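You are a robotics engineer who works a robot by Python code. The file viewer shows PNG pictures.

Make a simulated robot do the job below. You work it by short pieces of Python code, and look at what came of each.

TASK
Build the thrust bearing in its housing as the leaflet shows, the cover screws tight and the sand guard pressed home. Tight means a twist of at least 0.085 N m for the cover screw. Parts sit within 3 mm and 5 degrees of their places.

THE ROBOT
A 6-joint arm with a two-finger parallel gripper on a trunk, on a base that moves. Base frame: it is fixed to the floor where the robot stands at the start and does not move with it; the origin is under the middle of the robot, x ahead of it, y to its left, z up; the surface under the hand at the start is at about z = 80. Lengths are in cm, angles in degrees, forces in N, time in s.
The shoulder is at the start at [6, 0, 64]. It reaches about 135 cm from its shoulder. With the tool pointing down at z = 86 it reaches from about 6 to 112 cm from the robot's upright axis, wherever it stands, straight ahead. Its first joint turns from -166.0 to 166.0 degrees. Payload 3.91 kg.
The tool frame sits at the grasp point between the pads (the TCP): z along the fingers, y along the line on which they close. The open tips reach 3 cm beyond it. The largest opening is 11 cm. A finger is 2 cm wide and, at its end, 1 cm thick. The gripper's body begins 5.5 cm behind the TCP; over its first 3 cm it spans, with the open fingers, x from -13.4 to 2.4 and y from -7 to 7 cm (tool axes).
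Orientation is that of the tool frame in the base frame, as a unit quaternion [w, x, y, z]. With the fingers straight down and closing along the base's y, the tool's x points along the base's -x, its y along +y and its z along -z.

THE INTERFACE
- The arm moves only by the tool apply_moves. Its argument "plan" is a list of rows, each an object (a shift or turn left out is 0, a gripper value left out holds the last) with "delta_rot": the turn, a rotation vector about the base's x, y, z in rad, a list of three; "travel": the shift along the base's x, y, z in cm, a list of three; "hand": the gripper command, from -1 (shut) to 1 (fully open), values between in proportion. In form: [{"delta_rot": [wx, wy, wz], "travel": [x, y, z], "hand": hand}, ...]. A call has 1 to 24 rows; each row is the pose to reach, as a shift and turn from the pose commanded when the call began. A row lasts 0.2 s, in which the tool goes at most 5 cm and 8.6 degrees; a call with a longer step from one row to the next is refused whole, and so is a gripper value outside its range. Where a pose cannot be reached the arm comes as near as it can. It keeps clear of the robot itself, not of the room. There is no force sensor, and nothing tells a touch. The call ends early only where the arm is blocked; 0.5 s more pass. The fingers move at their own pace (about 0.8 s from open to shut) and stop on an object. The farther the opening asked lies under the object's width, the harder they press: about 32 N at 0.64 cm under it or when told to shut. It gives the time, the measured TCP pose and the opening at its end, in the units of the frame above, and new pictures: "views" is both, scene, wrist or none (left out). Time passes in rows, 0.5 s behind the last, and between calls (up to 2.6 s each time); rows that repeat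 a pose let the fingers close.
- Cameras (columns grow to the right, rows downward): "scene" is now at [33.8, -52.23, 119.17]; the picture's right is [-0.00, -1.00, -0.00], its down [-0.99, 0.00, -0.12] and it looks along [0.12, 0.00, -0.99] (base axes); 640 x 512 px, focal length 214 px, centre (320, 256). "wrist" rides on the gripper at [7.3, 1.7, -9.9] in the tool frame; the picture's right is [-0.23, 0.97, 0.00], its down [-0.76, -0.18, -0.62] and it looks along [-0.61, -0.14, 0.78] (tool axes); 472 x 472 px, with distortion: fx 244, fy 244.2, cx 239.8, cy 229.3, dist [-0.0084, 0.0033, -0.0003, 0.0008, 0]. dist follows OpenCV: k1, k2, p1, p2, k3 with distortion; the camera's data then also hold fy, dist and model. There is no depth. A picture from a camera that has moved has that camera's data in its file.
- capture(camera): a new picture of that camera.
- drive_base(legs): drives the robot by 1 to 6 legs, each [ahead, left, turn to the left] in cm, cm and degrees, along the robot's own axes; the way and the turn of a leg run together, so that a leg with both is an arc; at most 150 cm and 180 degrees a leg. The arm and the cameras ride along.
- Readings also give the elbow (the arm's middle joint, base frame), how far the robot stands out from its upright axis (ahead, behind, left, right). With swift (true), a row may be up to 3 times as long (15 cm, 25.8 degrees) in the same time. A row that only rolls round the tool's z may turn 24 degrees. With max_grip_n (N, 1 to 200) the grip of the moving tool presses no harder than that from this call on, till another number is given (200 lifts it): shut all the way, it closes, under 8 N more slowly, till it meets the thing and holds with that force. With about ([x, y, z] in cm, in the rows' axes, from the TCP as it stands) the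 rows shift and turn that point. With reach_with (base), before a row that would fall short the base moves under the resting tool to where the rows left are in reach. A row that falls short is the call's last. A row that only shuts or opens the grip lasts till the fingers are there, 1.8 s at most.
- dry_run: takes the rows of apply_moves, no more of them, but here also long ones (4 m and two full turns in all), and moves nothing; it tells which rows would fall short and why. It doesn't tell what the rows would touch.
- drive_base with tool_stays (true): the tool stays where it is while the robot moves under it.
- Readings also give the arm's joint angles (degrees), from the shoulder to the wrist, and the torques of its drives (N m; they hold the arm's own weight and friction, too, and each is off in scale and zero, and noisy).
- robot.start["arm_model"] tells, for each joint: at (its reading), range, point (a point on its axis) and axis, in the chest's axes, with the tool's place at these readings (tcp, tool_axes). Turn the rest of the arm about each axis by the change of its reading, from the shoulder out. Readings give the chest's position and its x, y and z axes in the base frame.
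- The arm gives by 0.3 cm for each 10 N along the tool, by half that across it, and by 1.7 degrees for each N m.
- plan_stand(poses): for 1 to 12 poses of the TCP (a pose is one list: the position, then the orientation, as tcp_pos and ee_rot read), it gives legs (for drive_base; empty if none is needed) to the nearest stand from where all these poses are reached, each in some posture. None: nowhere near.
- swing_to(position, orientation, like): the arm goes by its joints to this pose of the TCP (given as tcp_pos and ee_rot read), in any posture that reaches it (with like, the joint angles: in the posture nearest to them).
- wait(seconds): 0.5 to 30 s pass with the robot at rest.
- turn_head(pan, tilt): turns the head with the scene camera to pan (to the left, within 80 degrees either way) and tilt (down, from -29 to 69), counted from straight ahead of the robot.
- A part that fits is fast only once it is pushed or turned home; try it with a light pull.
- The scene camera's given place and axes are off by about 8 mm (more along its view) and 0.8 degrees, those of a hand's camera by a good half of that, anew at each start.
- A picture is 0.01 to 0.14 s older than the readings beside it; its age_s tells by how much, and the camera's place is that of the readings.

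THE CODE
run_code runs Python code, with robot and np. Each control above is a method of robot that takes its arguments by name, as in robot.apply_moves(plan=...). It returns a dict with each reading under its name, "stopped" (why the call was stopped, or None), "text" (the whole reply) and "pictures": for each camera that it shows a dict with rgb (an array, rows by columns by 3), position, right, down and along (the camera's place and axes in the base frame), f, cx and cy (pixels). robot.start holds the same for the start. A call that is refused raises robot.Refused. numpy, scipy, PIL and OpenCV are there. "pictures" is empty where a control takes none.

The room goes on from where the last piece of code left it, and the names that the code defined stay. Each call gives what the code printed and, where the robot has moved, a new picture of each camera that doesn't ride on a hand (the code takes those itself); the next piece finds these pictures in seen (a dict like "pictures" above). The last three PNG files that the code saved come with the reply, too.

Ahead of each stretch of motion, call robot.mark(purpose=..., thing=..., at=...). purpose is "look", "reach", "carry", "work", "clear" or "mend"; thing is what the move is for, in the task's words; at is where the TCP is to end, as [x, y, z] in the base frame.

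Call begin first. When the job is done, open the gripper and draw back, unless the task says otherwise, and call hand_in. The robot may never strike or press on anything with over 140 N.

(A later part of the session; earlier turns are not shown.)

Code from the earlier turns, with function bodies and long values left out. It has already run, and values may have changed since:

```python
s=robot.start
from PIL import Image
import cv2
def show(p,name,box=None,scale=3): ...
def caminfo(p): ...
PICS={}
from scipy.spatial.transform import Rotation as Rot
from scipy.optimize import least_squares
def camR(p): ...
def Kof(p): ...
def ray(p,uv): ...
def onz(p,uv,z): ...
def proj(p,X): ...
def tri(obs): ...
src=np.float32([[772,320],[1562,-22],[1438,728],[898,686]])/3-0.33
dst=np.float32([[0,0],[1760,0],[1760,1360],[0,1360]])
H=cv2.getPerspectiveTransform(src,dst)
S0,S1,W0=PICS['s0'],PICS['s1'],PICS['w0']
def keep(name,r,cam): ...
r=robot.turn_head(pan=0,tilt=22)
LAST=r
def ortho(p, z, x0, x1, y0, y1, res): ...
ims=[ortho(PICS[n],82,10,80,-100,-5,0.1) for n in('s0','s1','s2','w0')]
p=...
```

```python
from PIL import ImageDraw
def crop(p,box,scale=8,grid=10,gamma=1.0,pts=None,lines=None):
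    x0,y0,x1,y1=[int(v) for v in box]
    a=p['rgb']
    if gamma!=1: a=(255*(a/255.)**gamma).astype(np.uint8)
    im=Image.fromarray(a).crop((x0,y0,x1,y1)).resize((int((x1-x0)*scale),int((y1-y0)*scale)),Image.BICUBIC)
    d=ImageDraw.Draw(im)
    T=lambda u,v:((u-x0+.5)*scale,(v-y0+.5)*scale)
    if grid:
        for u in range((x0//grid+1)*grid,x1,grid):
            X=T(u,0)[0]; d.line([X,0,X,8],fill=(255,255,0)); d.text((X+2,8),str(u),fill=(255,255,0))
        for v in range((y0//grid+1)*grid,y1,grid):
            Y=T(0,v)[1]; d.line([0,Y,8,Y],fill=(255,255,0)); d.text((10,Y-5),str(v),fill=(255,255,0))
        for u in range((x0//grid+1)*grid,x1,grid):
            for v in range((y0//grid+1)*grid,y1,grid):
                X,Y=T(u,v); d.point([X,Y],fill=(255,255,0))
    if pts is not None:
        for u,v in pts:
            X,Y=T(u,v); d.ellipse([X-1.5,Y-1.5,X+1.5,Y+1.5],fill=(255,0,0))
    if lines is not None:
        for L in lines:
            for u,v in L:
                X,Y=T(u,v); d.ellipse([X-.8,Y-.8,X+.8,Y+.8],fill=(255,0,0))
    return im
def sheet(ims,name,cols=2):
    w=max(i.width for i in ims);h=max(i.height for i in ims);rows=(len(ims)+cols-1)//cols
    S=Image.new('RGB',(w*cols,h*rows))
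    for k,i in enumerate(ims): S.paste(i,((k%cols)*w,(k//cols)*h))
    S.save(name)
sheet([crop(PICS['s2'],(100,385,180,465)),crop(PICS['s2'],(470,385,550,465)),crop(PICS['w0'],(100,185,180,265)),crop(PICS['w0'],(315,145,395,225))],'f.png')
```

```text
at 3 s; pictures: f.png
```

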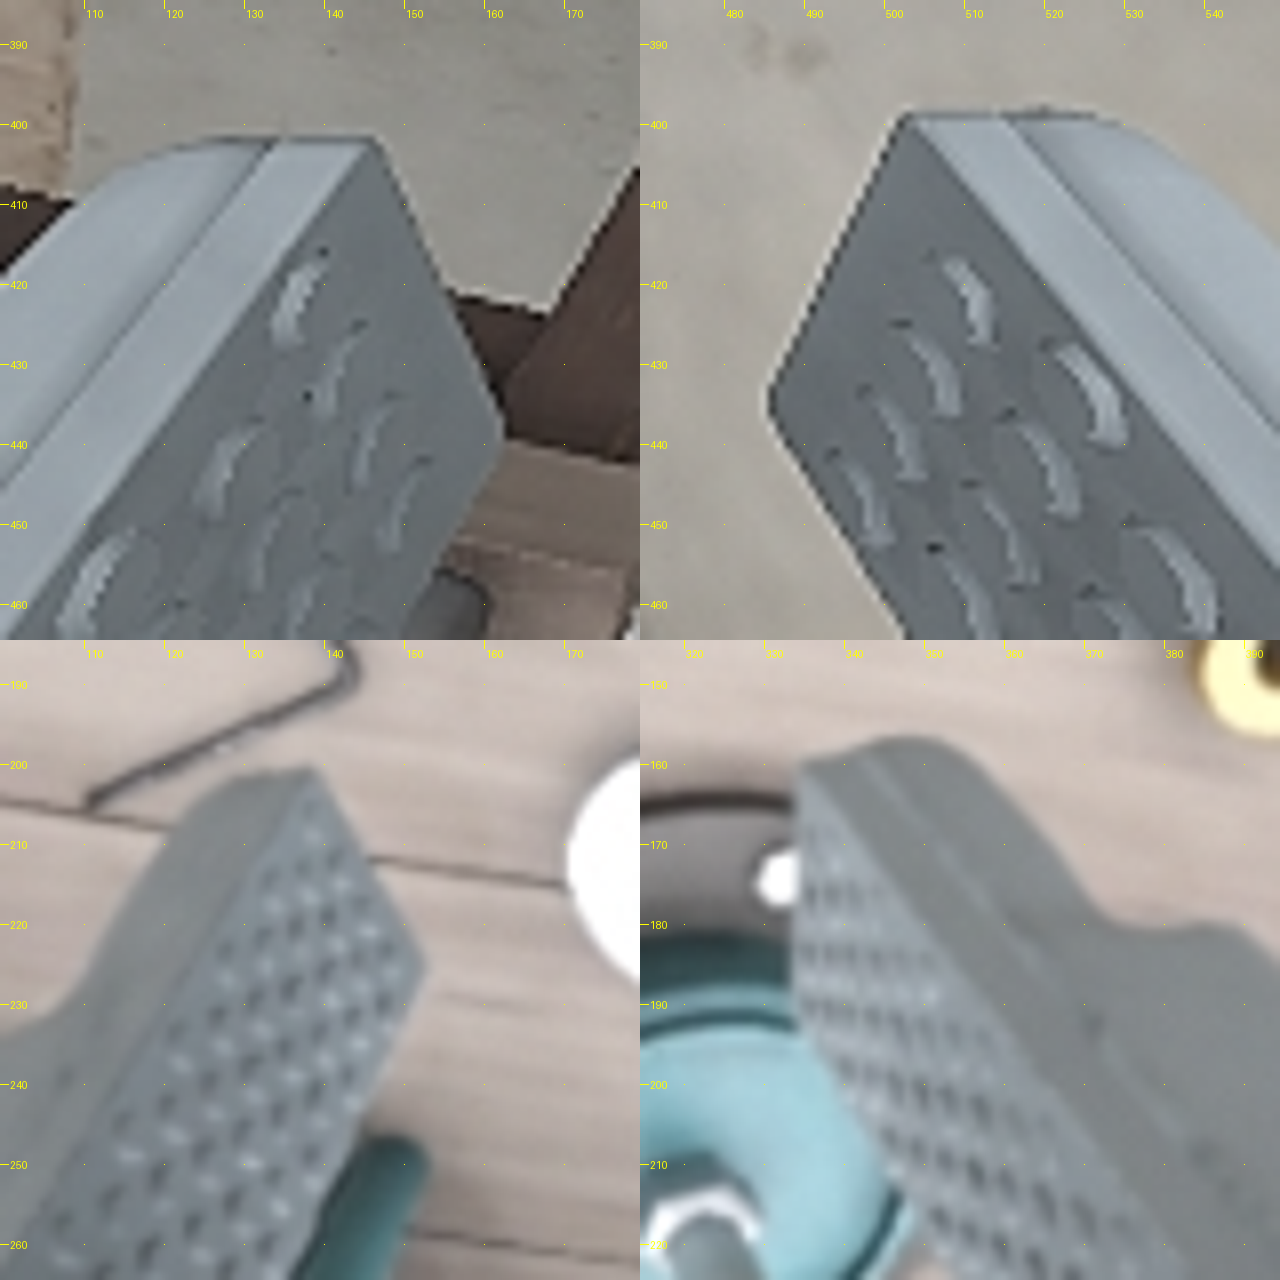

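```python
import scipy.sparse as sp
def Rq(q): return Rot.from_quat(np.roll(np.array(q,float),-1)).as_matrix()
CAL={'scene':np.zeros(6),'wrist':np.zeros(6)}
def corrected(p,cal=None,dp=None):
    d=(cal or CAL)[p['cam']]
    R=camR(p); t=np.array(p['position'])+R@d[:3]; R=R@Rot.from_rotvec(d[3:]).as_matrix()
    if dp is not None:
        dR=Rot.from_rotvec(dp[3:]).as_matrix(); t=p['tcp']+dR@(t-p['tcp'])+dp[:3]; R=dR@R
    return dict(p,position=t,right=R[:,0],down=R[:,1],along=R[:,2])
def C(n): return corrected(PICS[n])
def gray(a): return cv2.cvtColor(a,cv2.COLOR_RGB2GRAY)
def pairmatch(a,b,z=82,box=(10,80,-100,-5),res=0.08,win=15,n=500,maxshift=2.0,minncc=0.85):
    pa,pb=C(a),C(b); x0,x1,y0,y1=box
    A=gray(ortho(pa,z,*box,res)).astype(np.float32);B=gray(ortho(pb,z,*box,res)).astype(np.float32)
    va=cv2.erode((A>0).astype(np.uint8),np.ones((2*win+3,)*2,np.uint8));vb=cv2.erode((B>0).astype(np.uint8),np.ones((2*win+3,)*2,np.uint8))
    A=cv2.GaussianBlur(A,(0,0),1.5);B=cv2.GaussianBlur(B,(0,0),1.5)
    pts=cv2.goodFeaturesToTrack(A,n,0.002,12,mask=va&vb,blockSize=11)
    out=[];m=int(maxshift/res)
    if pts is None: return out
    for u,v in pts[:,0].astype(int):
        if min(u,v)<win+m or u>=A.shape[1]-win-m or v>=A.shape[0]-win-m: continue
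        T=A[v-win:v+win+1,u-win:u+win+1];S=B[v-win-m:v+win+m+1,u-win-m:u+win+m+1]
        c=cv2.matchTemplate(S,T,cv2.TM_CCOEFF_NORMED);j,i=np.unravel_index(c.argmax(),c.shape)
        if c[j,i]<minncc or min(i,j)==0 or max(i,j)==2*m: continue
        g=np.array([c[j,i+1]-c[j,i-1],c[j+1,i]-c[j-1,i]])/2
        Hh=np.array([[c[j,i+1]+c[j,i-1]-2*c[j,i],(c[j+1,i+1]+c[j-1,i-1]-c[j+1,i-1]-c[j-1,i+1])/4],[0,c[j+1,i]+c[j-1,i]-2*c[j,i]]]);Hh[1,0]=Hh[0,1]
        ev=np.linalg.eigvalsh(-Hh)
        if ev[0]<0.12*ev[1] or ev[0]<=0: continue
        d=-np.linalg.solve(Hh,g)
        if abs(d).max()>1: continue
        ub,vb_=u-m+i+d[0],v-m+j+d[1]
        Pa=[x1-v*res,y1-u*res,z];Pb=[x1-vb_*res,y1-ub*res,z]
        out.append([(a,proj(pa,Pa)[0]),(b,proj(pb,Pb)[0])])
    return out
TR=[]
for a,b in (('s0','s1'),('s0','s2'),('s0','w0'),('s2','w0'),('s1','w0')):
    m=pairmatch(a,b); print(a,b,len(m)); TR+=m
TIPS=[('s2',-1,1,(146.3,401.2)),('s2',1,1,(163.2,438.7)),('s2',-1,-1,(502.2,398.5)),('s2',1,-1,(484.7,435.5)),
      ('w0',1,-1,(138.8,200.0)),('w0',-1,-1,(153.2,225.6)),('w0',1,1,(334.2,159.3)),('w0',-1,1,(333.3,191.5))]
def BA(TR,TIPS,verbose=True):
    names=sorted({n for t in TR for n,_ in t}|{t[0] for t in TIPS}); idx={n:i for i,n in enumerate(names)}
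    O={n:[] for n in names}
    for k,t in enumerate(TR):
        for n,uv in t: O[n].append((k,uv[0],uv[1]))
    O={n:np.array(v).reshape(-1,3) for n,v in O.items()}
    nrm={n:(cv2.undistortPoints(O[n][:,1:].reshape(-1,1,2).copy(),Kof(PICS[n]),np.array(PICS[n].get('dist',np.zeros(5)),float)).reshape(-1,2) if len(O[n]) else np.zeros((0,2))) for n in names}
    def unpack(x):
        cal={'scene':x[:6],'wrist':x[6:12]}
        return cal,{n:corrected(PICS[n],cal,x[15+6*i:21+6*i]) for n,i in idx.items()}
    def points(cams):
        A=np.zeros((len(TR),3,3));b=np.zeros((len(TR),3))
        for n in names:
            if not len(O[n]): continue
            d=np.c_[nrm[n],np.ones(len(nrm[n]))]@camR(cams[n]).T;d/=np.linalg.norm(d,axis=1)[:,None]
            M=np.eye(3)-d[:,:,None]*d[:,None,:];k=O[n][:,0].astype(int)
            np.add.at(A,k,M);np.add.at(b,k,M@cams[n]['position'])
        return np.linalg.solve(A+1e-9*np.eye(3),b[...,None])[...,0]
    sig=np.r_[.5,.5,.9,[.009]*3,.3,.3,.5,[.005]*3,1.0,.05,.05,np.tile([.03]*3+[.0012]*3,len(names))]
    x0=np.zeros(len(sig));x0[12]=2.5;x0[13]=0.97
    def res(x,parts=False):
        cal,cams=unpack(x);X=points(cams);r=[]
        for n in names:
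            if len(O[n]): r.append((proj(cams[n],X[O[n][:,0].astype(int)])-O[n][:,1:]).ravel())
        r=np.concatenate(r)/0.3; r0=r.copy()
        r=np.sign(r)*np.sqrt(np.log1p(r*r/2)*2)
        rt=[]
        for n,sx,sy,uv in TIPS:
            p=PICS[n];P=Rq(p['q'])@np.array([sx*x[13],sy*(p['width']/2+x[14]),x[12]])+p['tcp']
            rt.append(proj(corrected(p,cal),P)[0]-uv)
        rt=np.array(rt)
        if parts: return r0*0.3,rt,X
        return np.r_[r,rt.ravel()/0.5,(x-x0)/sig]
    xi=x0.copy();xi[:6]=CAL['scene'];xi[6:12]=CAL['wrist']
    sol=least_squares(res,xi,x_scale=sig);x=sol.x
    sd=np.sqrt(np.diag(np.linalg.inv(sol.jac.T@sol.jac)))
    r0,rt,X=res(x,True)
    if verbose:
        np.set_printoptions(precision=3,suppress=True,linewidth=150)
        print('scene',x[:3],np.degrees(x[3:6]),'sd',sd[:3],np.degrees(sd[3:6]))
        print('wrist',x[6:9],np.degrees(x[9:12]),'sd',sd[6:9],np.degrees(sd[9:12]))
        print('tip z,halfw,dy',x[12:15],sd[12:15],'median res',np.median(abs(r0)),'tips',abs(rt).max())
    return x,X,{n:x[15+6*i:21+6*i] for n,i in idx.items()}
x,X,DP=BA(TR,TIPS)
print(np.histogram(X[:,2],bins=np.arange(78,90,.25)))
```

```text
s0 s1 122
s0 s2 104
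s0 w0 75
s2 w0 61
s1 w0 73
scene [-0.183 -0.77   0.736] [0.071 0.665 0.158] sd [0.022 0.068 0.096] [0.128 0.09  0.065]
wrist [0.292 0.015 0.621] [ 0.164  0.223 -0.258] sd [0.033 0.094 0.073] [0.138 0.102 0.1  ]
tip z,halfw,dy [ 2.653  0.944 -0.038] [0.133 0.01  0.033] median res 0.05121436445026007 tips 0.47382981257362644
(array([ 1,  0,  1,  1,  3,  1,  2,  2,  4, 14, 23, 42, 35, 30, 44, 59, 45, 52, 10,  7,  3,  4,  2,  1,  5,  2,  6,  8,  4,  0,  2,  1,  2,  1,  0,
        0,  1,  1,  2,  2,  1,  2,  0,  1,  2,  0,  0]), array([78.  , 78.25, 78.5 , 78.75, 79.  , 79.25, 79.5 , 79.75, 80.  , 80.25, 80.5 , 80.75, 81.  , 81.25, 81.5 , 81.75, 82.  , 82.25, 82.5 , 82.75,
       83.  , 83.25, 83.5 , 83.75, 84.  , 84.25, 84.5 , 84.75, 85.  , 85.25, 85.5 , 85.75, 86.  , 86.25, 86.5 , 86.75, 87.  , 87.25, 87.5 , 87.75,
       88.  , 88.25, 88.5 , 88.75, 89.  , 89.25, 89.5 , 89.75]))
at 3 s; pictures: none, as the robot has not moved
```

```python
CAL={'scene':x[:6].copy(),'wrist':x[6:12].copy()}
def T3(name,**k):
    obs=[(C(n),np.array(uv)/(3 if n[0]=='s' else 2)-.5) for n,uv in k.items()]
    X,e=tri(obs);print(name,np.round(X,2),e);return X
T3('shaft top',s0=(657,549),s1=(1117,908),w0=(674,504))
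T3('bolt r',s0=(898,639),s1=(1334,929),w0=(562,437),s2=(870,35))
T3('lug1',s0=(804,529),s1=(1207,838),w0=(615,482))
T3('lug2',s0=(825,745),s1=(1284,1066),w0=(593,388),s2=(783,212))
T3('lug3',s0=(619,657),s1=(1060,985),s2=(472,47))
T3('leaf br',s0=(1032,475),s1=(1438,728),w0=(506,513))
T3('plank x',s0=(1635,867),s2=(1730,418),w0=(140,398))
T3('steel ring',s0=(1443,1192),s2=(1393,740),w0=(146,193))
T3('carrier',s0=(1124,958),s2=(1134,517),w0=(397,299))
T3('dark',s0=(360,709),s2=(152,160),w0=(881,342),s1=(866,1043))
T3('brass',s0=(501,835),s2=(410,357),w0=(796,290),s1=(975,1167))
T3('hub top',s0=(1229,714),s2=(1318,173),w0=(382,438))
T3('guard',s0=(1071,659),s2=(1115,80),w0=(468,441),s1=(1584,927))
T3('cover lug',s0=(1551,530),w0=(278,547))
T3('screw3',s0=(226,266),s1=(806,755))
T3('screw1',s0=(85,207),s1=(743,744))
T3('brown',s0=(473,535),s1=(932,889))
T3('green',s0=(1215,453),s1=(1715,646),w0=(424,534))
sheet([crop(PICS['s0'],(195,160,315,280),7),crop(PICS['s1'],(340,265,465,390),7),crop(PICS['s2'],(140,0,310,120),5),crop(PICS['w0'],(265,155,365,265),8)],'f.png')
```

```text
shaft top [ 45.96 -40.86  95.53] [[0.5, 0.1], [0.1, 0.1], [0.3, 0.1]]
bolt r [ 46.96 -48.68  82.23] [[0.3, -0.1], [-0.5, 0.1], [0.0, 0.2], [0.2, 0.5]]
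lug1 [ 52.38 -43.71  84.82] [[0.5, 0.1], [0.3, 0.0], [0.6, 0.0]]
lug2 [ 40.37 -45.01  84.3 ] [[0.5, -0.1], [0.3, -0.4], [0.8, 0.4], [0.4, 1.6]]
lug3 [ 45.   -34.14  85.31] [[0.0, -0.3], [0.2, 0.0], [-0.3, 0.4]]
leaf br [ 57.61 -56.79  81.48] [[0.3, 0.2], [0.3, -0.2], [0.4, -0.1]]
plank x [ 33.57 -92.9   79.5 ] [[-0.3, -0.3], [-1.0, 0.8], [-0.3, 0.5]]
steel ring [ 16.11 -78.56  80.91] [[0.3, -0.4], [-0.5, 0.5], [0.0, 0.2]]
carrier [ 28.73 -61.36  81.61] [[0.2, -0.3], [-0.3, 0.5], [-0.0, 0.2]]
dark [ 43.08 -17.37  81.6 ] [[0.4, -0.3], [0.8, 0.7], [0.1, 0.3], [-0.3, 0.2]]
brass [ 35.68 -26.5   82.12] [[0.3, -0.1], [0.4, 0.7], [0.1, 0.3], [-0.2, -0.1]]
hub top [ 42.36 -67.52  82.8 ] [[0.2, -0.4], [-0.5, 1.1], [0.1, 0.2]]
guard [ 45.97 -58.92  81.28] [[0.3, 0.2], [-0.0, 1.6], [0.1, 0.5], [-0.8, -0.5]]
cover lug [ 50.58 -82.06  88.12] [[0.5, -0.2], [0.2, -0.2]]
screw3 [ 62.7  -17.09  90.73] [[0.2, -0.2], [-0.1, 0.1]]
screw1 [66.02 -9.64 90.6 ] [[0.1, -0.0], [-0.0, 0.0]]
brown [ 53.7  -22.93  81.66] [[0.0, -0.0], [-0.0, 0.0]]
green [ 58.03 -67.74  82.71] [[0.9, 1.3], [-3.5, 0.5], [-0.4, 0.9]]
at 3 s; pictures: f.png
```

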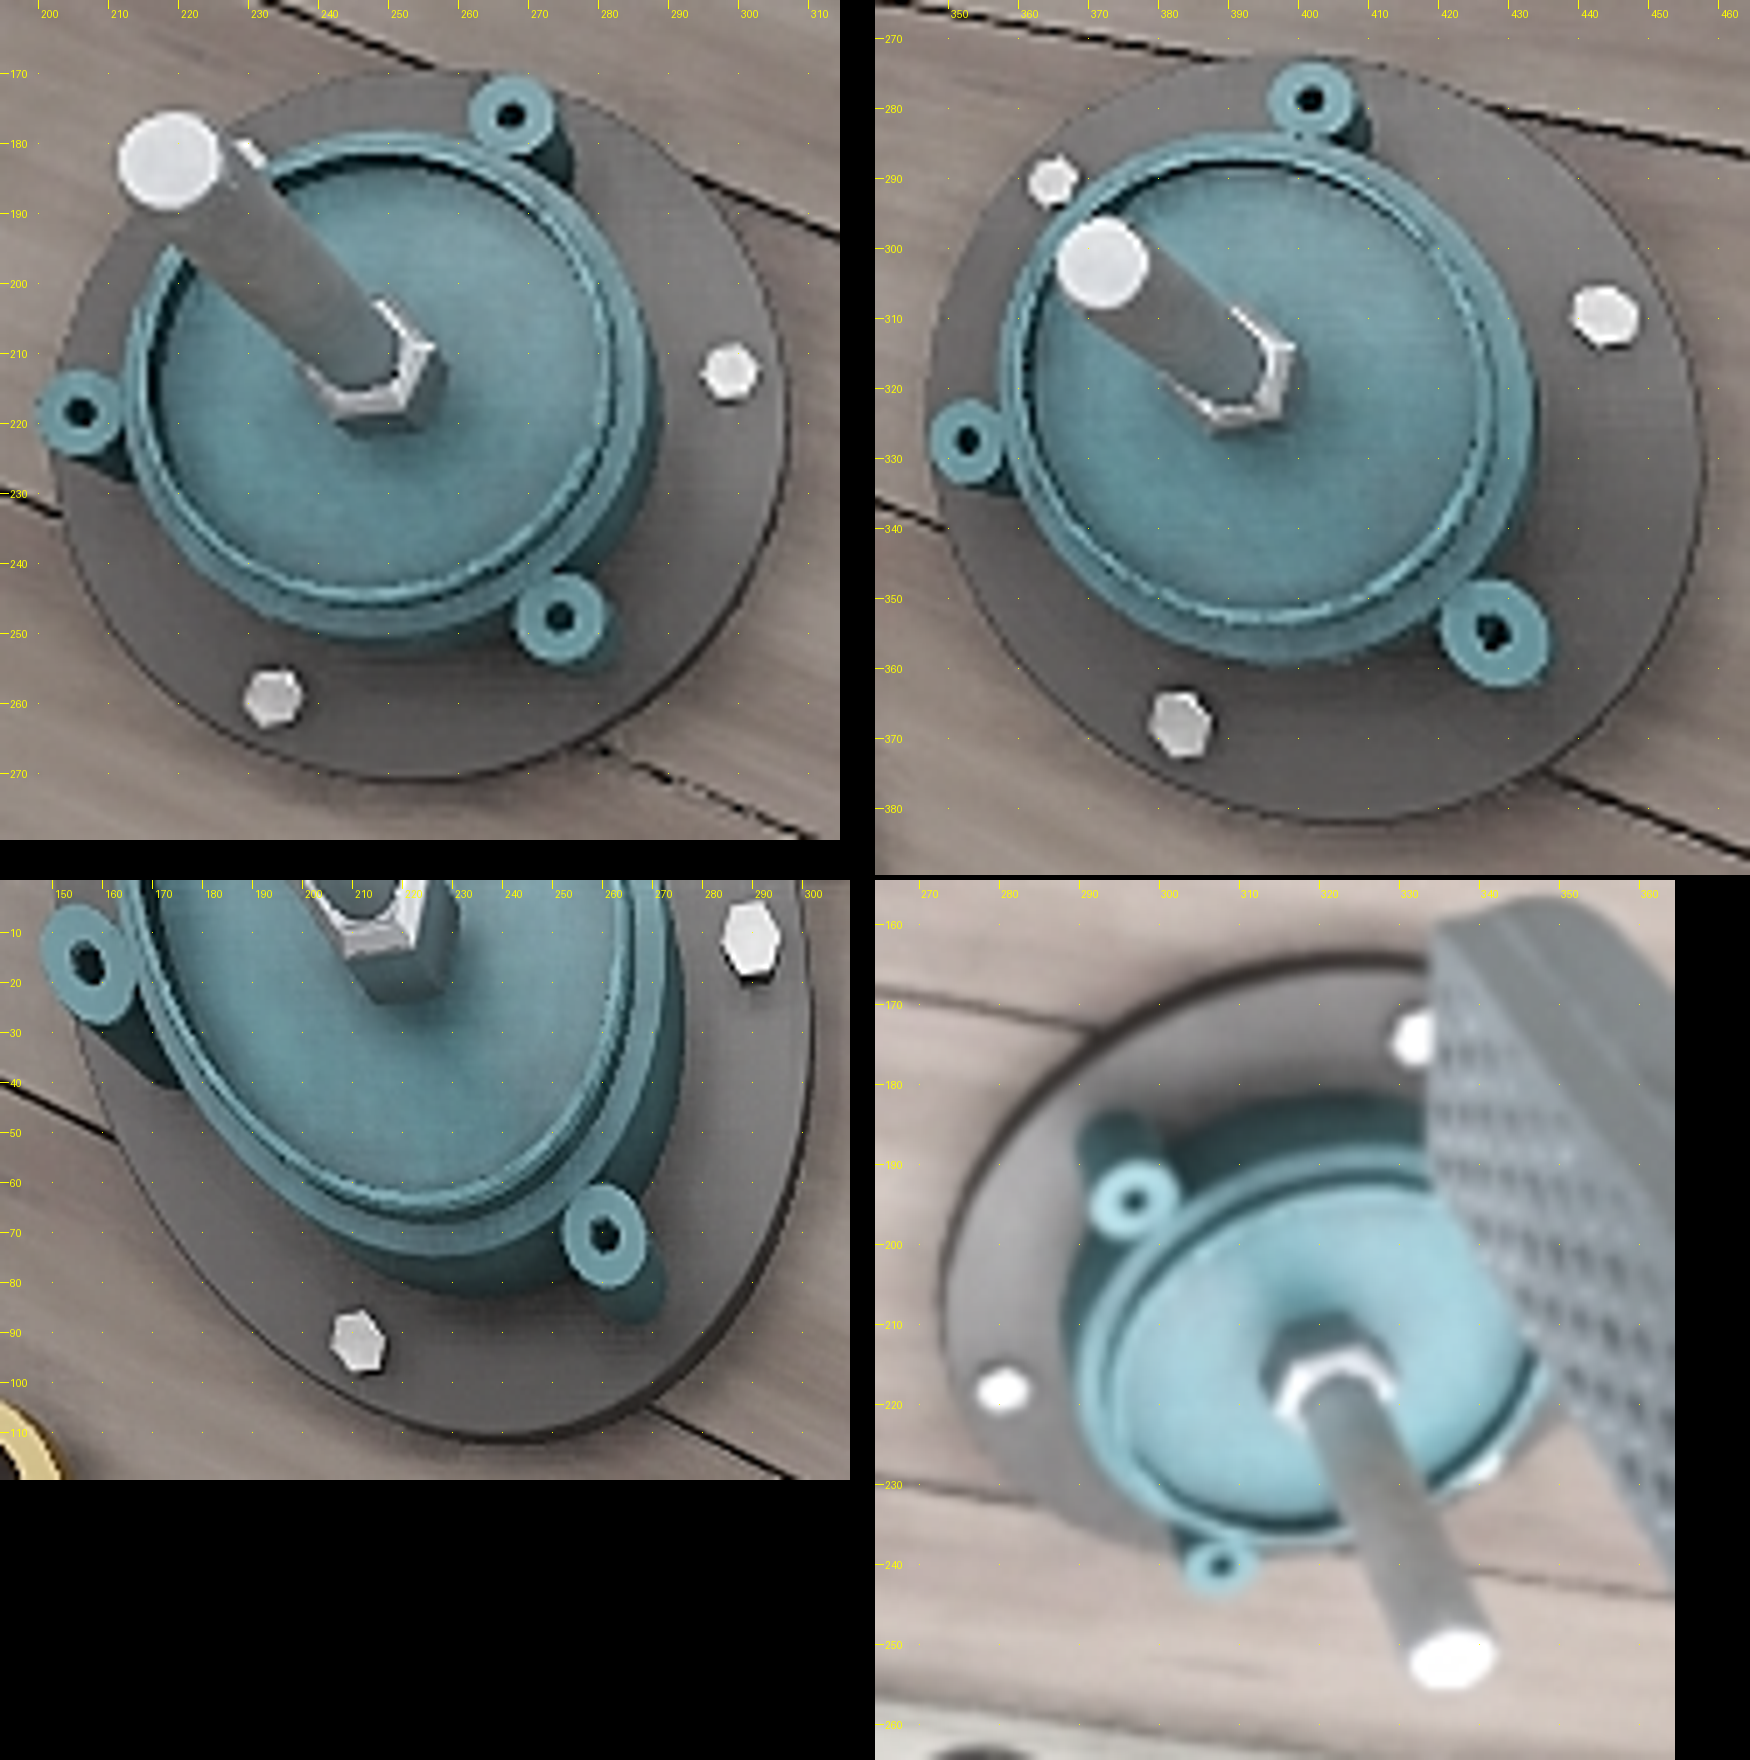

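```python
from scipy.ndimage import map_coordinates, gaussian_filter1d
np.set_printoptions(precision=3,suppress=True,linewidth=150)
def edges(p,P,Nrm,band=2.5,sign=0,chan=None):
    uv=proj(p,P);T=proj(p,P+0.01*Nrm[1])-uv;out=proj(p,P+0.01*Nrm[0])-uv
    n=np.c_[T[:,1],-T[:,0]];n/=np.linalg.norm(n,axis=1)[:,None]+1e-12;n*=np.sign((n*out).sum(1))[:,None]
    s=np.arange(-band-1,band+1.01,0.25);U=uv[:,None,:]+n[:,None,:]*s[None,:,None]
    img=p['rgb'].astype(float);h,w=img.shape[:2]
    prof=np.stack([map_coordinates(img[...,c],[U[...,1],U[...,0]],order=1,mode='nearest') for c in range(3)],-1)
    g=gaussian_filter1d(prof,2.2,axis=1,order=1)*4
    if chan is not None: m=g@np.array(chan,float); m=m*sign if sign else abs(m)
    elif sign: m=g.mean(-1)*sign
    else: m=np.linalg.norm(g,axis=-1)/1.73
    mm=m*np.exp(-(s/band)**2*0.5);mm[:,:4]=0;mm[:,-4:]=0
    k=mm.argmax(1).clip(2,len(s)-3);i=np.arange(len(k))
    for _ in range(2): k=(k+np.where(m[i,k+1]>m[i,k],1,np.where(m[i,k-1]>m[i,k],-1,0))).clip(1,len(s)-2)
    a,b,c=m[i,k-1],m[i,k],m[i,k+1];den=a-2*b+c
    off=s[k]+0.25*np.where(den<-1e-9,0.5*(a-c)/np.minimum(den,-1e-9),0).clip(-1,1)
    ok=(b>3)&(b>=a)&(b>=c)&(uv[:,0]>2)&(uv[:,0]<w-3)&(uv[:,1]>2)&(uv[:,1]<h-3)&(((P-p['position'])@p['along'])>1)
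    return uv+n*off[:,None],n,ok,b
def circ(c,r,a,tilt=(0,0)):
    e=np.c_[np.cos(a),np.sin(a),0*a];t=np.c_[-np.sin(a),np.cos(a),0*a]
    if tilt[0] or tilt[1]:
        R=Rot.from_rotvec([tilt[0],tilt[1],0]).as_matrix();e=e@R.T;t=t@R.T
    return np.array(c)+r*e,(e,t)
def fitc(views,c,r,free='xyzr',bands=(3,2,1.5),sign=0,chan=None,N=120,label='',tilt=(0,0),quiet=False):
    # views: names or (name, a0, a1) with arcs in degrees
    V=[(C(v),np.linspace(0,2*np.pi,N,endpoint=False)) if isinstance(v,str) else (C(v[0]),np.radians(np.linspace(v[1],v[2],max(8,int(N*abs(v[2]-v[1])/360))))) for v in views]
    x=np.r_[c,r,tilt].astype(float);fi=[i for i,k in enumerate('xyzrab') if k in free]
    for band in bands:
        E=[]
        for p,a in V:
            P,Nn=circ(x[:3],x[3],a,x[4:]);uv,n,ok,b=edges(p,P,Nn,band,sign,chan);E.append((p,a[ok],uv[ok],n[ok]))
        def res(y):
            z=x.copy();z[fi]=y
            return np.concatenate([((proj(p,circ(z[:3],z[3],a,z[4:])[0])-uv)*n).sum(1) for p,a,uv,n in E])
        sol=least_squares(res,x[fi],loss='cauchy',f_scale=0.35,x_scale=1.0,diff_step=None);x[fi]=sol.x
    rr=sol.fun
    if not quiet: print(label,'c',x[:3],'r %.3f'%x[3],('tilt',np.degrees(x[4:])) if 'a' in free else '','n',len(rr),'inl %.2f'%np.mean(abs(rr)<.5),'med %.2f'%np.median(abs(rr)))
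    return x
def cl(p,x,N=150): return proj(p,circ(x[:3],x[3],np.linspace(0,2*np.pi,N),x[4:6] if len(x)>4 else (0,0))[0])
def around(n,X,half,lines=(),size=600,gamma=1,pts=None):
    p=C(n);uv=proj(p,X)[0];d=np.linalg.norm(np.array(X)-p['position']);h=int(max(half*p['f']/((np.array(X)-p['position'])@p['along']),12))
    L=[cl(p,l) if np.ndim(l)==1 else proj(p,l) for l in lines]
    return crop(p,(uv[0]-h,uv[1]-h,uv[0]+h,uv[1]+h),size/(2*h),grid=10 if h<70 else 20 if h<140 else 50,lines=L,gamma=gamma,pts=None if pts is None else proj(p,pts))
G={}
G['shaft']=fitc(['s0','s1','w0'],[45.96,-40.86,95.5],.8,sign=-1,label='shaft top')
G['plate']=fitc(['s0','s1','s2','w0'],[45.96,-40.86,81.6],9.4,label='plate')
G['rim']=fitc(['s0','s1','s2','w0'],[45.96,-40.86,85.2],5.25,label='rim')
G['ring']=fitc(['s0','s2','w0'],[16.11,-78.56,80.9],2.7,label='ring')
G['ringi']=fitc(['s0','s2','w0'],[16.11,-78.56,80.9],1.65,label='ring i')
G['car']=fitc(['s0','s2','w0'],[28.73,-61.36,81.6],4.8,label='carrier')
G['dark']=fitc(['s0','s1','s2','w0'],[43.08,-17.37,81.6],4.8,label='dark')
G['hub']=fitc(['s0','s2','w0'],[42.36,-67.52,81.3],4.6,sign=-1,label='hubdisc')
G['green']=fitc(['s0','s1','w0'],[58,-67.7,82.3],6.15,sign=-1,chan=(-1,1,0),label='green o')
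G['greeni']=fitc(['s0','s1','w0'],[58,-67.7,82.3],5.55,sign=1,chan=(-1,1,0),label='green i')
sheet([around('s0',G['plate'][:3],11,[G['plate'],G['rim'],G['shaft']]),around('w0',G['plate'][:3],11,[G['plate'],G['rim'],G['shaft']]),around('s0',G['ring'][:3],4,[G['ring'],G['ringi']]),around('s2',G['ring'][:3],4,[G['ring'],G['ringi']]),crop(PICS['s0'],(465,120,615,240),4),crop(PICS['s0'],(0,125,120,245),5)],'f.png',3)
p=C('w0');R=Rq(p['q'])
for nm,uv in (('bar edge',(236,288)),('bar/teal',(236,381)),('bar edge L',(60,315)),('bar edge R',(420,264))):
    d=ray(p,uv)[0]@R;o=(p['position']-p['tcp'])@R
    print(nm,'o',o,[(o+d*(xx-o[0])/d[0]).round(2).tolist() for xx in (1.5,2.0,2.4)])
print(tri([(C('s0'),np.array((1178,0))/3),(C('s1'),np.array((1497,345))/3)]))
```

```text
shaft top c [ 45.95  -40.885  95.619] r 0.825  n 360 inl 0.99 med 0.15
plate c [ 46.163 -40.693  81.041] r 9.495  n 413 inl 0.59 med 0.38
rim c [ 45.883 -40.9    85.316] r 5.259  n 415 inl 0.77 med 0.22
ring c [ 16.254 -78.244  81.462] r 2.744  n 359 inl 0.92 med 0.13
ring i c [ 16.247 -78.268  81.385] r 1.630  n 360 inl 0.95 med 0.15
carrier c [ 28.729 -61.269  81.991] r 4.706  n 334 inl 0.80 med 0.19
dark c [ 42.911 -17.616  81.979] r 4.725  n 480 inl 0.91 med 0.17
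hubdisc c [ 42.297 -67.453  81.665] r 4.531  n 360 inl 0.98 med 0.14
green o c [ 58.901 -67.911  81.955] r 6.144  n 360 inl 0.82 med 0.19
green i c [ 58.701 -67.761  82.259] r 5.410  n 360 inl 0.79 med 0.20
bar edge o [ 6.895  1.843 -9.385] [[1.5, 0.51, -5.05], [2.0, 0.63, -5.45], [2.4, 0.73, -5.77]]
bar/teal o [ 6.895  1.843 -9.385] [[1.5, 0.53, -7.41], [2.0, 0.66, -7.59], [2.4, 0.75, -7.74]]
bar edge L o [ 6.895  1.843 -9.385] [[1.5, -5.15, -5.11], [2.0, -4.5, -5.51], [2.4, -3.98, -5.82]]
bar edge R o [ 6.895  1.843 -9.385] [[1.5, 5.27, -5.14], [2.0, 4.95, -5.53], [2.4, 4.7, -5.85]]
(array([ 65.133, -60.096,  98.872]), [[-1.3, 1.2], [1.2, -1.3]])
at 3 s; pictures: f.png
```

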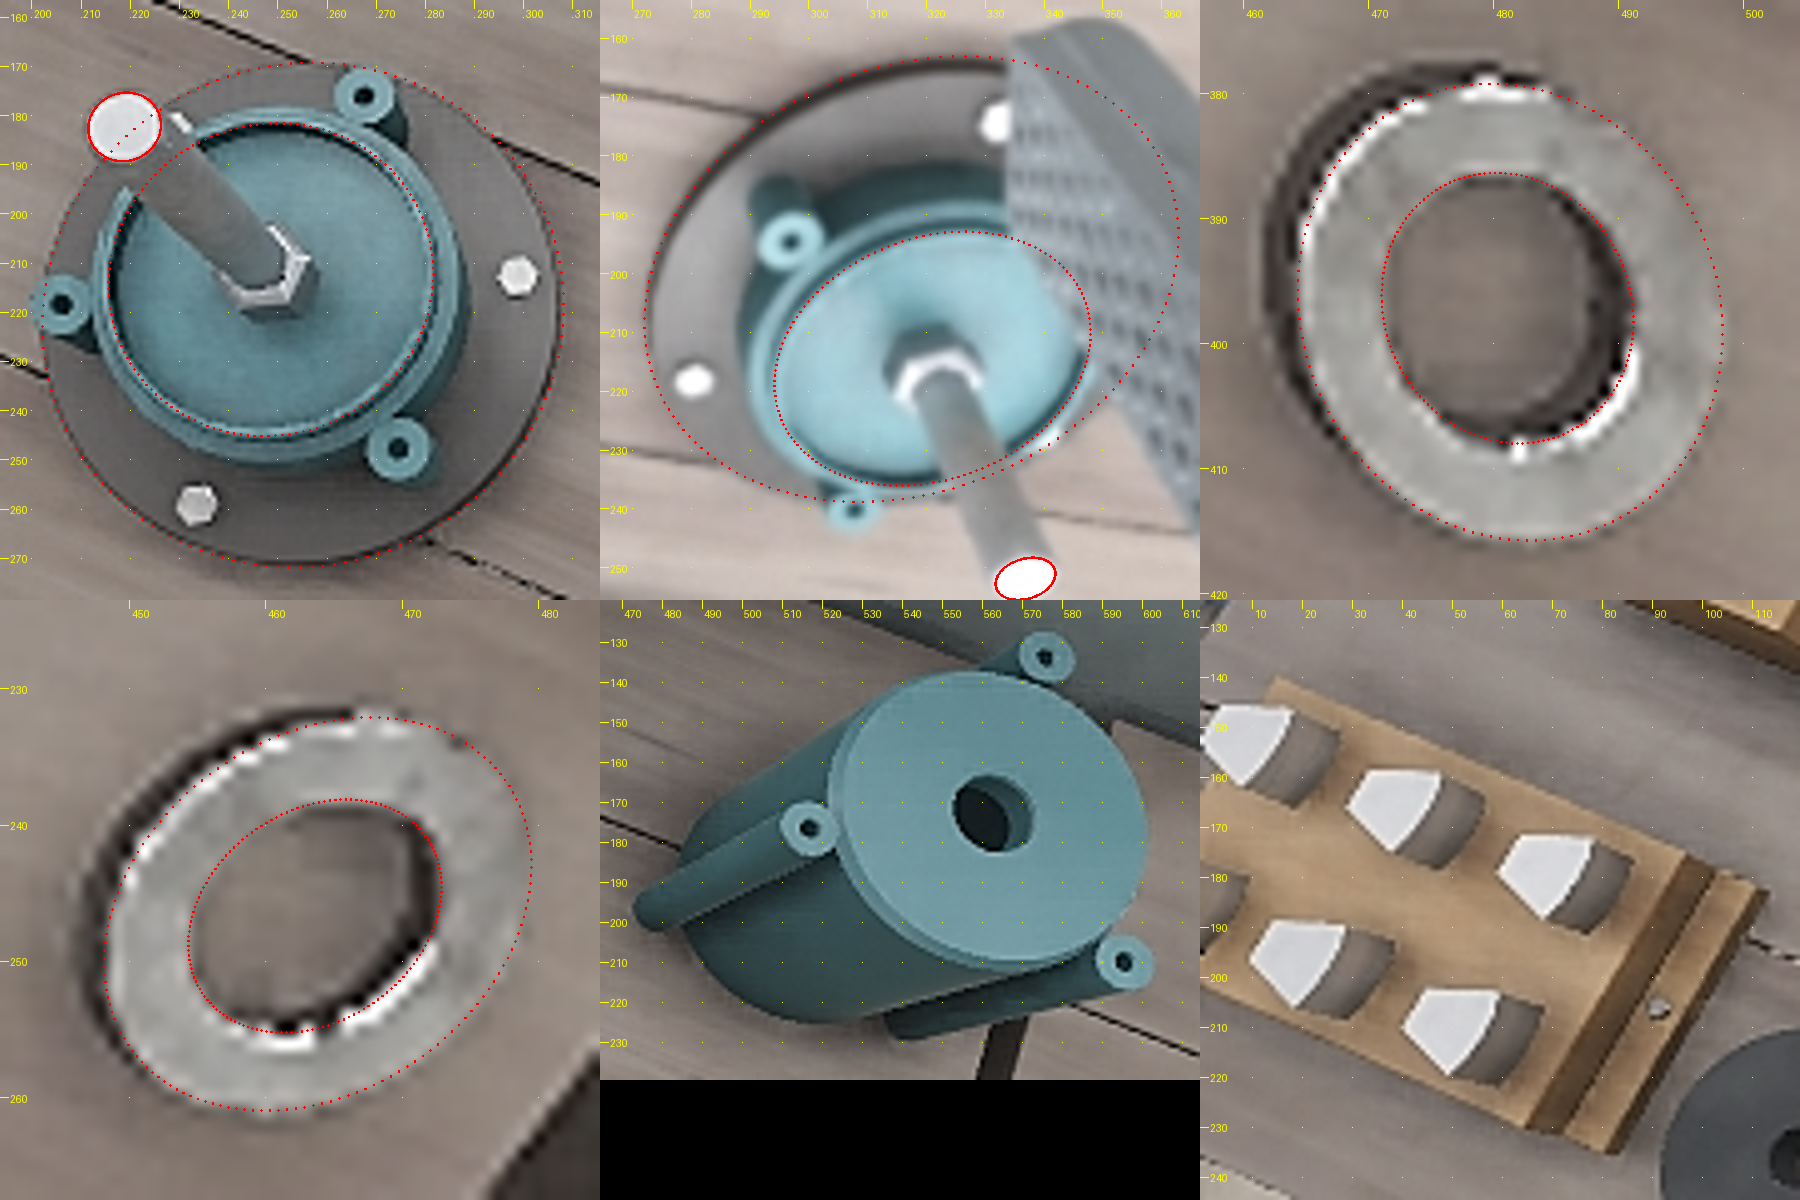

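```python
R0=np.array([[-1,0,0],[0,1,0],[0,0,-1.]])
def Ro(psi,th=0,ph=0): return Rot.from_euler('ZYX',[psi,th,ph],degrees=True).as_matrix()@R0
def ang(R): return Rot.from_matrix(R@R0.T).as_euler('ZYX',degrees=True)
ST={'pos':np.array(s['tcp_pos'],float),'a':np.array([0.,0,0]),'w':11.0}
NP=[0]
def tcp_for(X,a,g): return np.array(X,float)-Ro(*a)@np.array(g,float)
def rows_for(wps,g=(0,0,0),smooth=2.0,hold=0):
    # wps: dicts p (place of the tool point g), a (yaw,tilt,roll), w (opening), v (cm a row), n (least rows)
    g=np.array(g,float);cur=np.r_[ST['pos']+Ro(*ST['a'])@g,ST['a'],ST['w']];K=[cur];T=[0]
    for w in wps:
        nx=K[-1].copy()
        if 'p' in w: nx[:3]=w['p']
        if 'd' in w: nx[:3]+=np.array(w['d'])
        if 'a' in w: nx[3:6]=(list(w['a'])+[0,0])[:3]
        if 'w' in w: nx[6]=w['w']
        d=np.linalg.norm(tcp_for(nx[:3],nx[3:6],g)-tcp_for(K[-1][:3],K[-1][3:6],g));da=np.linalg.norm(nx[3:6]-K[-1][3:6])
        T.append(T[-1]+max(d/w.get('v',4.2),da/w.get('va',7.6),w.get('n',0.01)));K.append(nx)
    K=np.array(K);n=max(1,int(np.ceil(T[-1]+smooth-1e-6)));sc=(n-smooth)/T[-1] if n>smooth else 1
    tt=np.arange(1,n+1)[:,None]-np.linspace(0,smooth,41)[None,:]
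    Y=np.stack([np.interp(tt,np.array(T)*sc,K[:,j]).mean(1) for j in range(7)],1);Y[-1]=K[-1]
    return np.vstack([Y]+[Y[-1:]]*hold),g
def mkplan(Y,g):
    Rc=Ro(*ST['a'])
    return [{'travel':(tcp_for(y[:3],y[3:6],g)-ST['pos']).tolist(),'delta_rot':Rot.from_matrix(Ro(*y[3:6])@Rc.T).as_rotvec().tolist(),'hand':float(np.clip(y[6]/5.5-1,-1,1))} for y in Y]
def status(r):
    R=Rq(r['ee_rot'])
    print('t %.1f'%r['time_s'],'tcp',r['tcp_pos'],'ang',ang(R).round(2),'w',r['width'],'| err',(np.array(r['tcp_pos'])-ST['pos']).round(2),np.degrees(Rot.from_matrix(R@Ro(*ST['a']).T).as_rotvec()).round(2),'stop',r['stopped'])
    print('   j',r['joint angles'],'tq',r['joint torques'])
def runY(Y,g,views='none',quiet=False,**kw):
    global LAST
    for i in range(0,len(Y),24):
        y=Y[i:i+24];last=i+24>=len(Y)
        r=robot.apply_moves(plan=mkplan(y,g),views=views if last else 'none',**kw);LAST=r
        ST['pos']=tcp_for(y[-1,:3],y[-1,3:6],g);ST['a']=y[-1,3:6].copy();ST['w']=y[-1,6]
        if r['stopped']: print('STOPPED',r['text']);break
    if not quiet: status(r)
    return r
def go(wps,g=(0,0,0),smooth=2.0,hold=0,dry=False,pics=False,quiet=False,**kw):
    Y,g=rows_for(wps,g,smooth,hold)
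    if dry:
        print(len(Y),'rows',robot.dry_run(plan=mkplan(Y[-24:] if len(Y)<=24 else Y[np.linspace(0,len(Y)-1,24).astype(int)],g))['text']);return
    r=runY(Y,g,quiet=quiet,**kw)
    if pics: snap()
    return r
def snap():
    NP[0]+=1;k=NP[0]+2
    keep('s%d'%k,robot.capture(camera='scene'),'scene');keep('w%d'%k,robot.capture(camera='wrist'),'wrist');print('pics',k);return k
def both(k,name='b.png',sc=1.6):
    a=Image.fromarray(PICS['s%d'%k]['rgb']);b=Image.fromarray(PICS['w%d'%k]['rgb'])
    S=Image.new('RGB',(1112,512));S.paste(a,(0,0));S.paste(b,(640,0));S.resize((int(1112*sc),int(512*sc)),Image.LANCZOS).save(name)
def mark(purpose,thing,X,a=None,g=(0,0,0)):
    robot.mark(purpose=purpose,thing=thing,at=[round(float(v),2) for v in tcp_for(X,ST['a'] if a is None else (list(a)+[0,0])[:3],g)])
gT=np.array([-0.865,0,2.81])
go([dict(p=[16.25,-78.25,92],a=(-60,28),w=7.4),dict(p=[16.25,-78.25,80.7])],gT,dry=True)
mark('reach','steel ring',[16.25,-78.25,80.7],(-60,28),gT)
go([dict(p=[16.25,-78.25,91],a=(-60,28),w=7.4,v=3.2,va=6.5)],gT,pics=True)
both(3)
```

```text
14 rows every row is in reach
t 6.4 tcp [16.43, -78.74, 93.85] ang [-60.05  28.1   -0.2 ] w 7.47 | err [-0.1  -0.01 -0.04] [-0.    0.2   0.04] stop None
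   j [80.1, 29.3, 0.0, 66.9, -10.0, 109.7, -21.3] tq [1.55, -64.93, 0.01, -16.49, -0.06, 0.64, -0.28]
pics 3
at 6 s; pictures: scene, b.png
```

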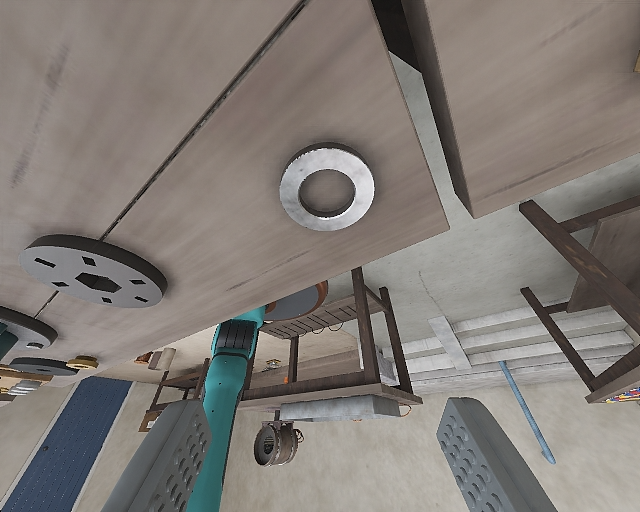

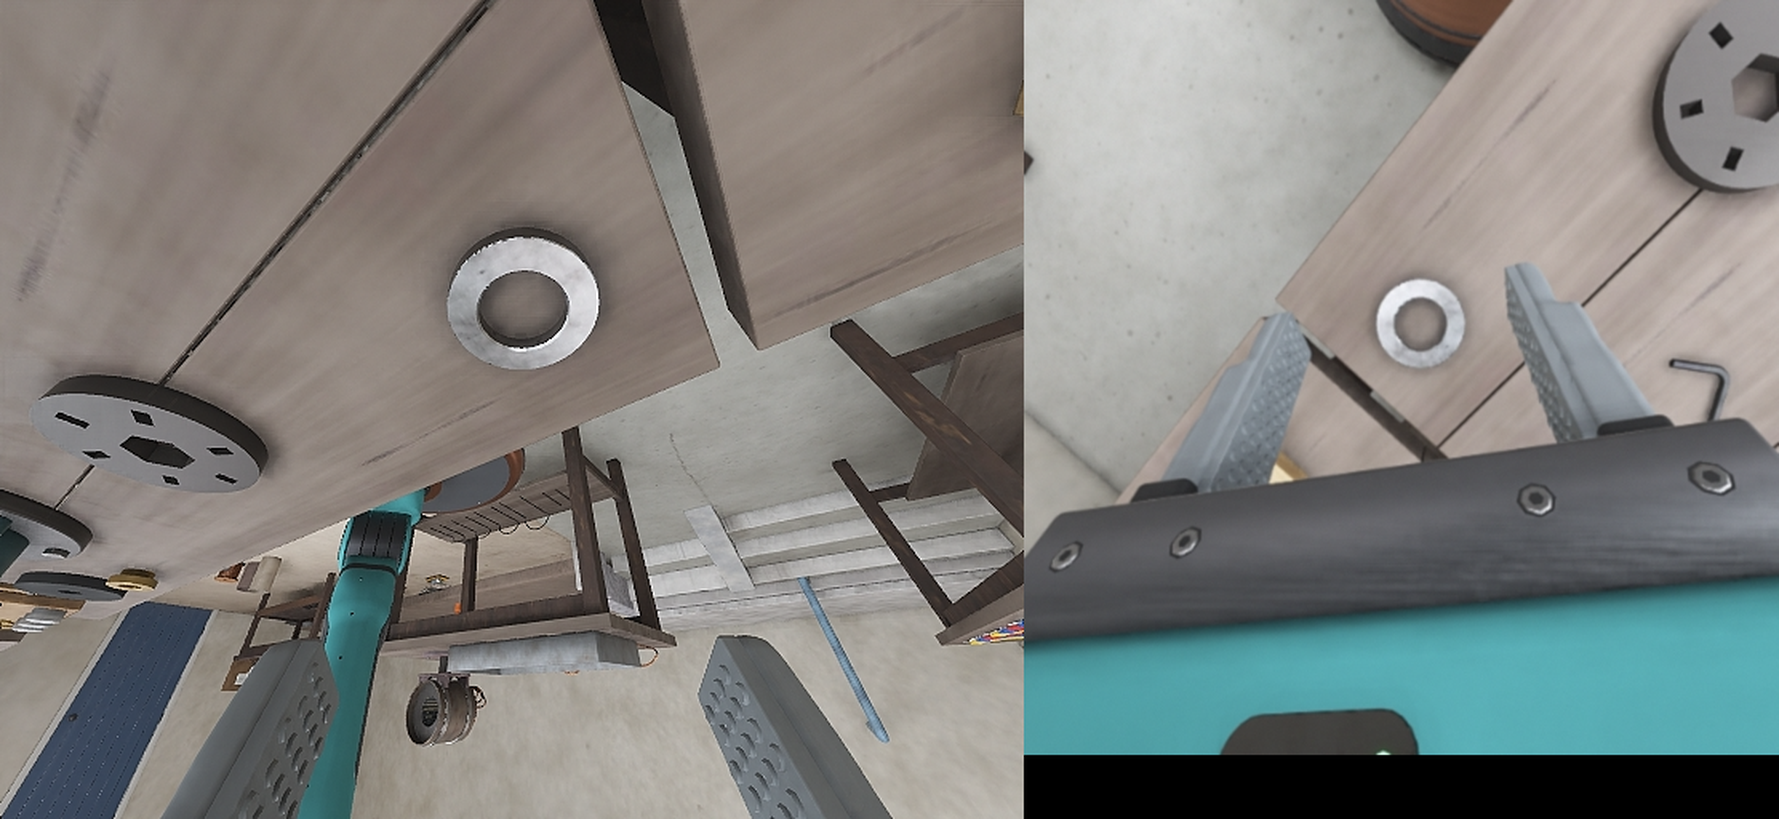

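```python
print(caminfo({k:PICS['s3'][k] for k in('position','right','down','along')}),LAST['head pan, tilt'])
p=PICS['s3'];print((p['position']-p['tcp'])@Rq(p['q']))
G['ring3']=fitc(['s3','w3'],G['ring'][:3],2.74,bands=(8,4,2,1.5),sign=-1,label='ring')
G['ring3i']=fitc(['s3','w3'],G['ring'][:3],1.63,bands=(8,4,2,1.5),sign=1,label='ring i')
sheet([around('s3',G['ring'][:3],3.8,[G['ring'],G['ring3'],G['ring3i']]),around('w3',G['ring'][:3],4,[G['ring'],G['ring3'],G['ring3i']]),crop(PICS['s3'],(160,385,235,460)),crop(PICS['s3'],(420,385,495,460)),crop(PICS['w3'],(125,180,200,255)),crop(PICS['w3'],(280,150,355,225))],'f.png',3)
ims=[ortho(C(n),80.7,5,45,-95,-50,0.05) for n in('s0','s2','s3','w3')]
Image.fromarray(np.vstack([np.hstack(ims[:2]),np.hstack(ims[2:])])).save('o.png')
```

```text
{'position': [20.21, -85.27, 92.95], 'right': [-0.866, -0.5001, -0.0001], 'down': [-0.322, 0.5574, 0.7653], 'along': [-0.3827, 0.6627, -0.6437]} [0.1, 21.9]
[-7.08   0.006 -2.76 ]
ring c [ 16.288 -78.765  82.638] r 2.558  n 155 inl 0.82 med 0.15
ring i c [ 16.281 -78.834  82.001] r 1.606  n 161 inl 0.78 med 0.22
at 6 s; pictures: f.png, o.png
```

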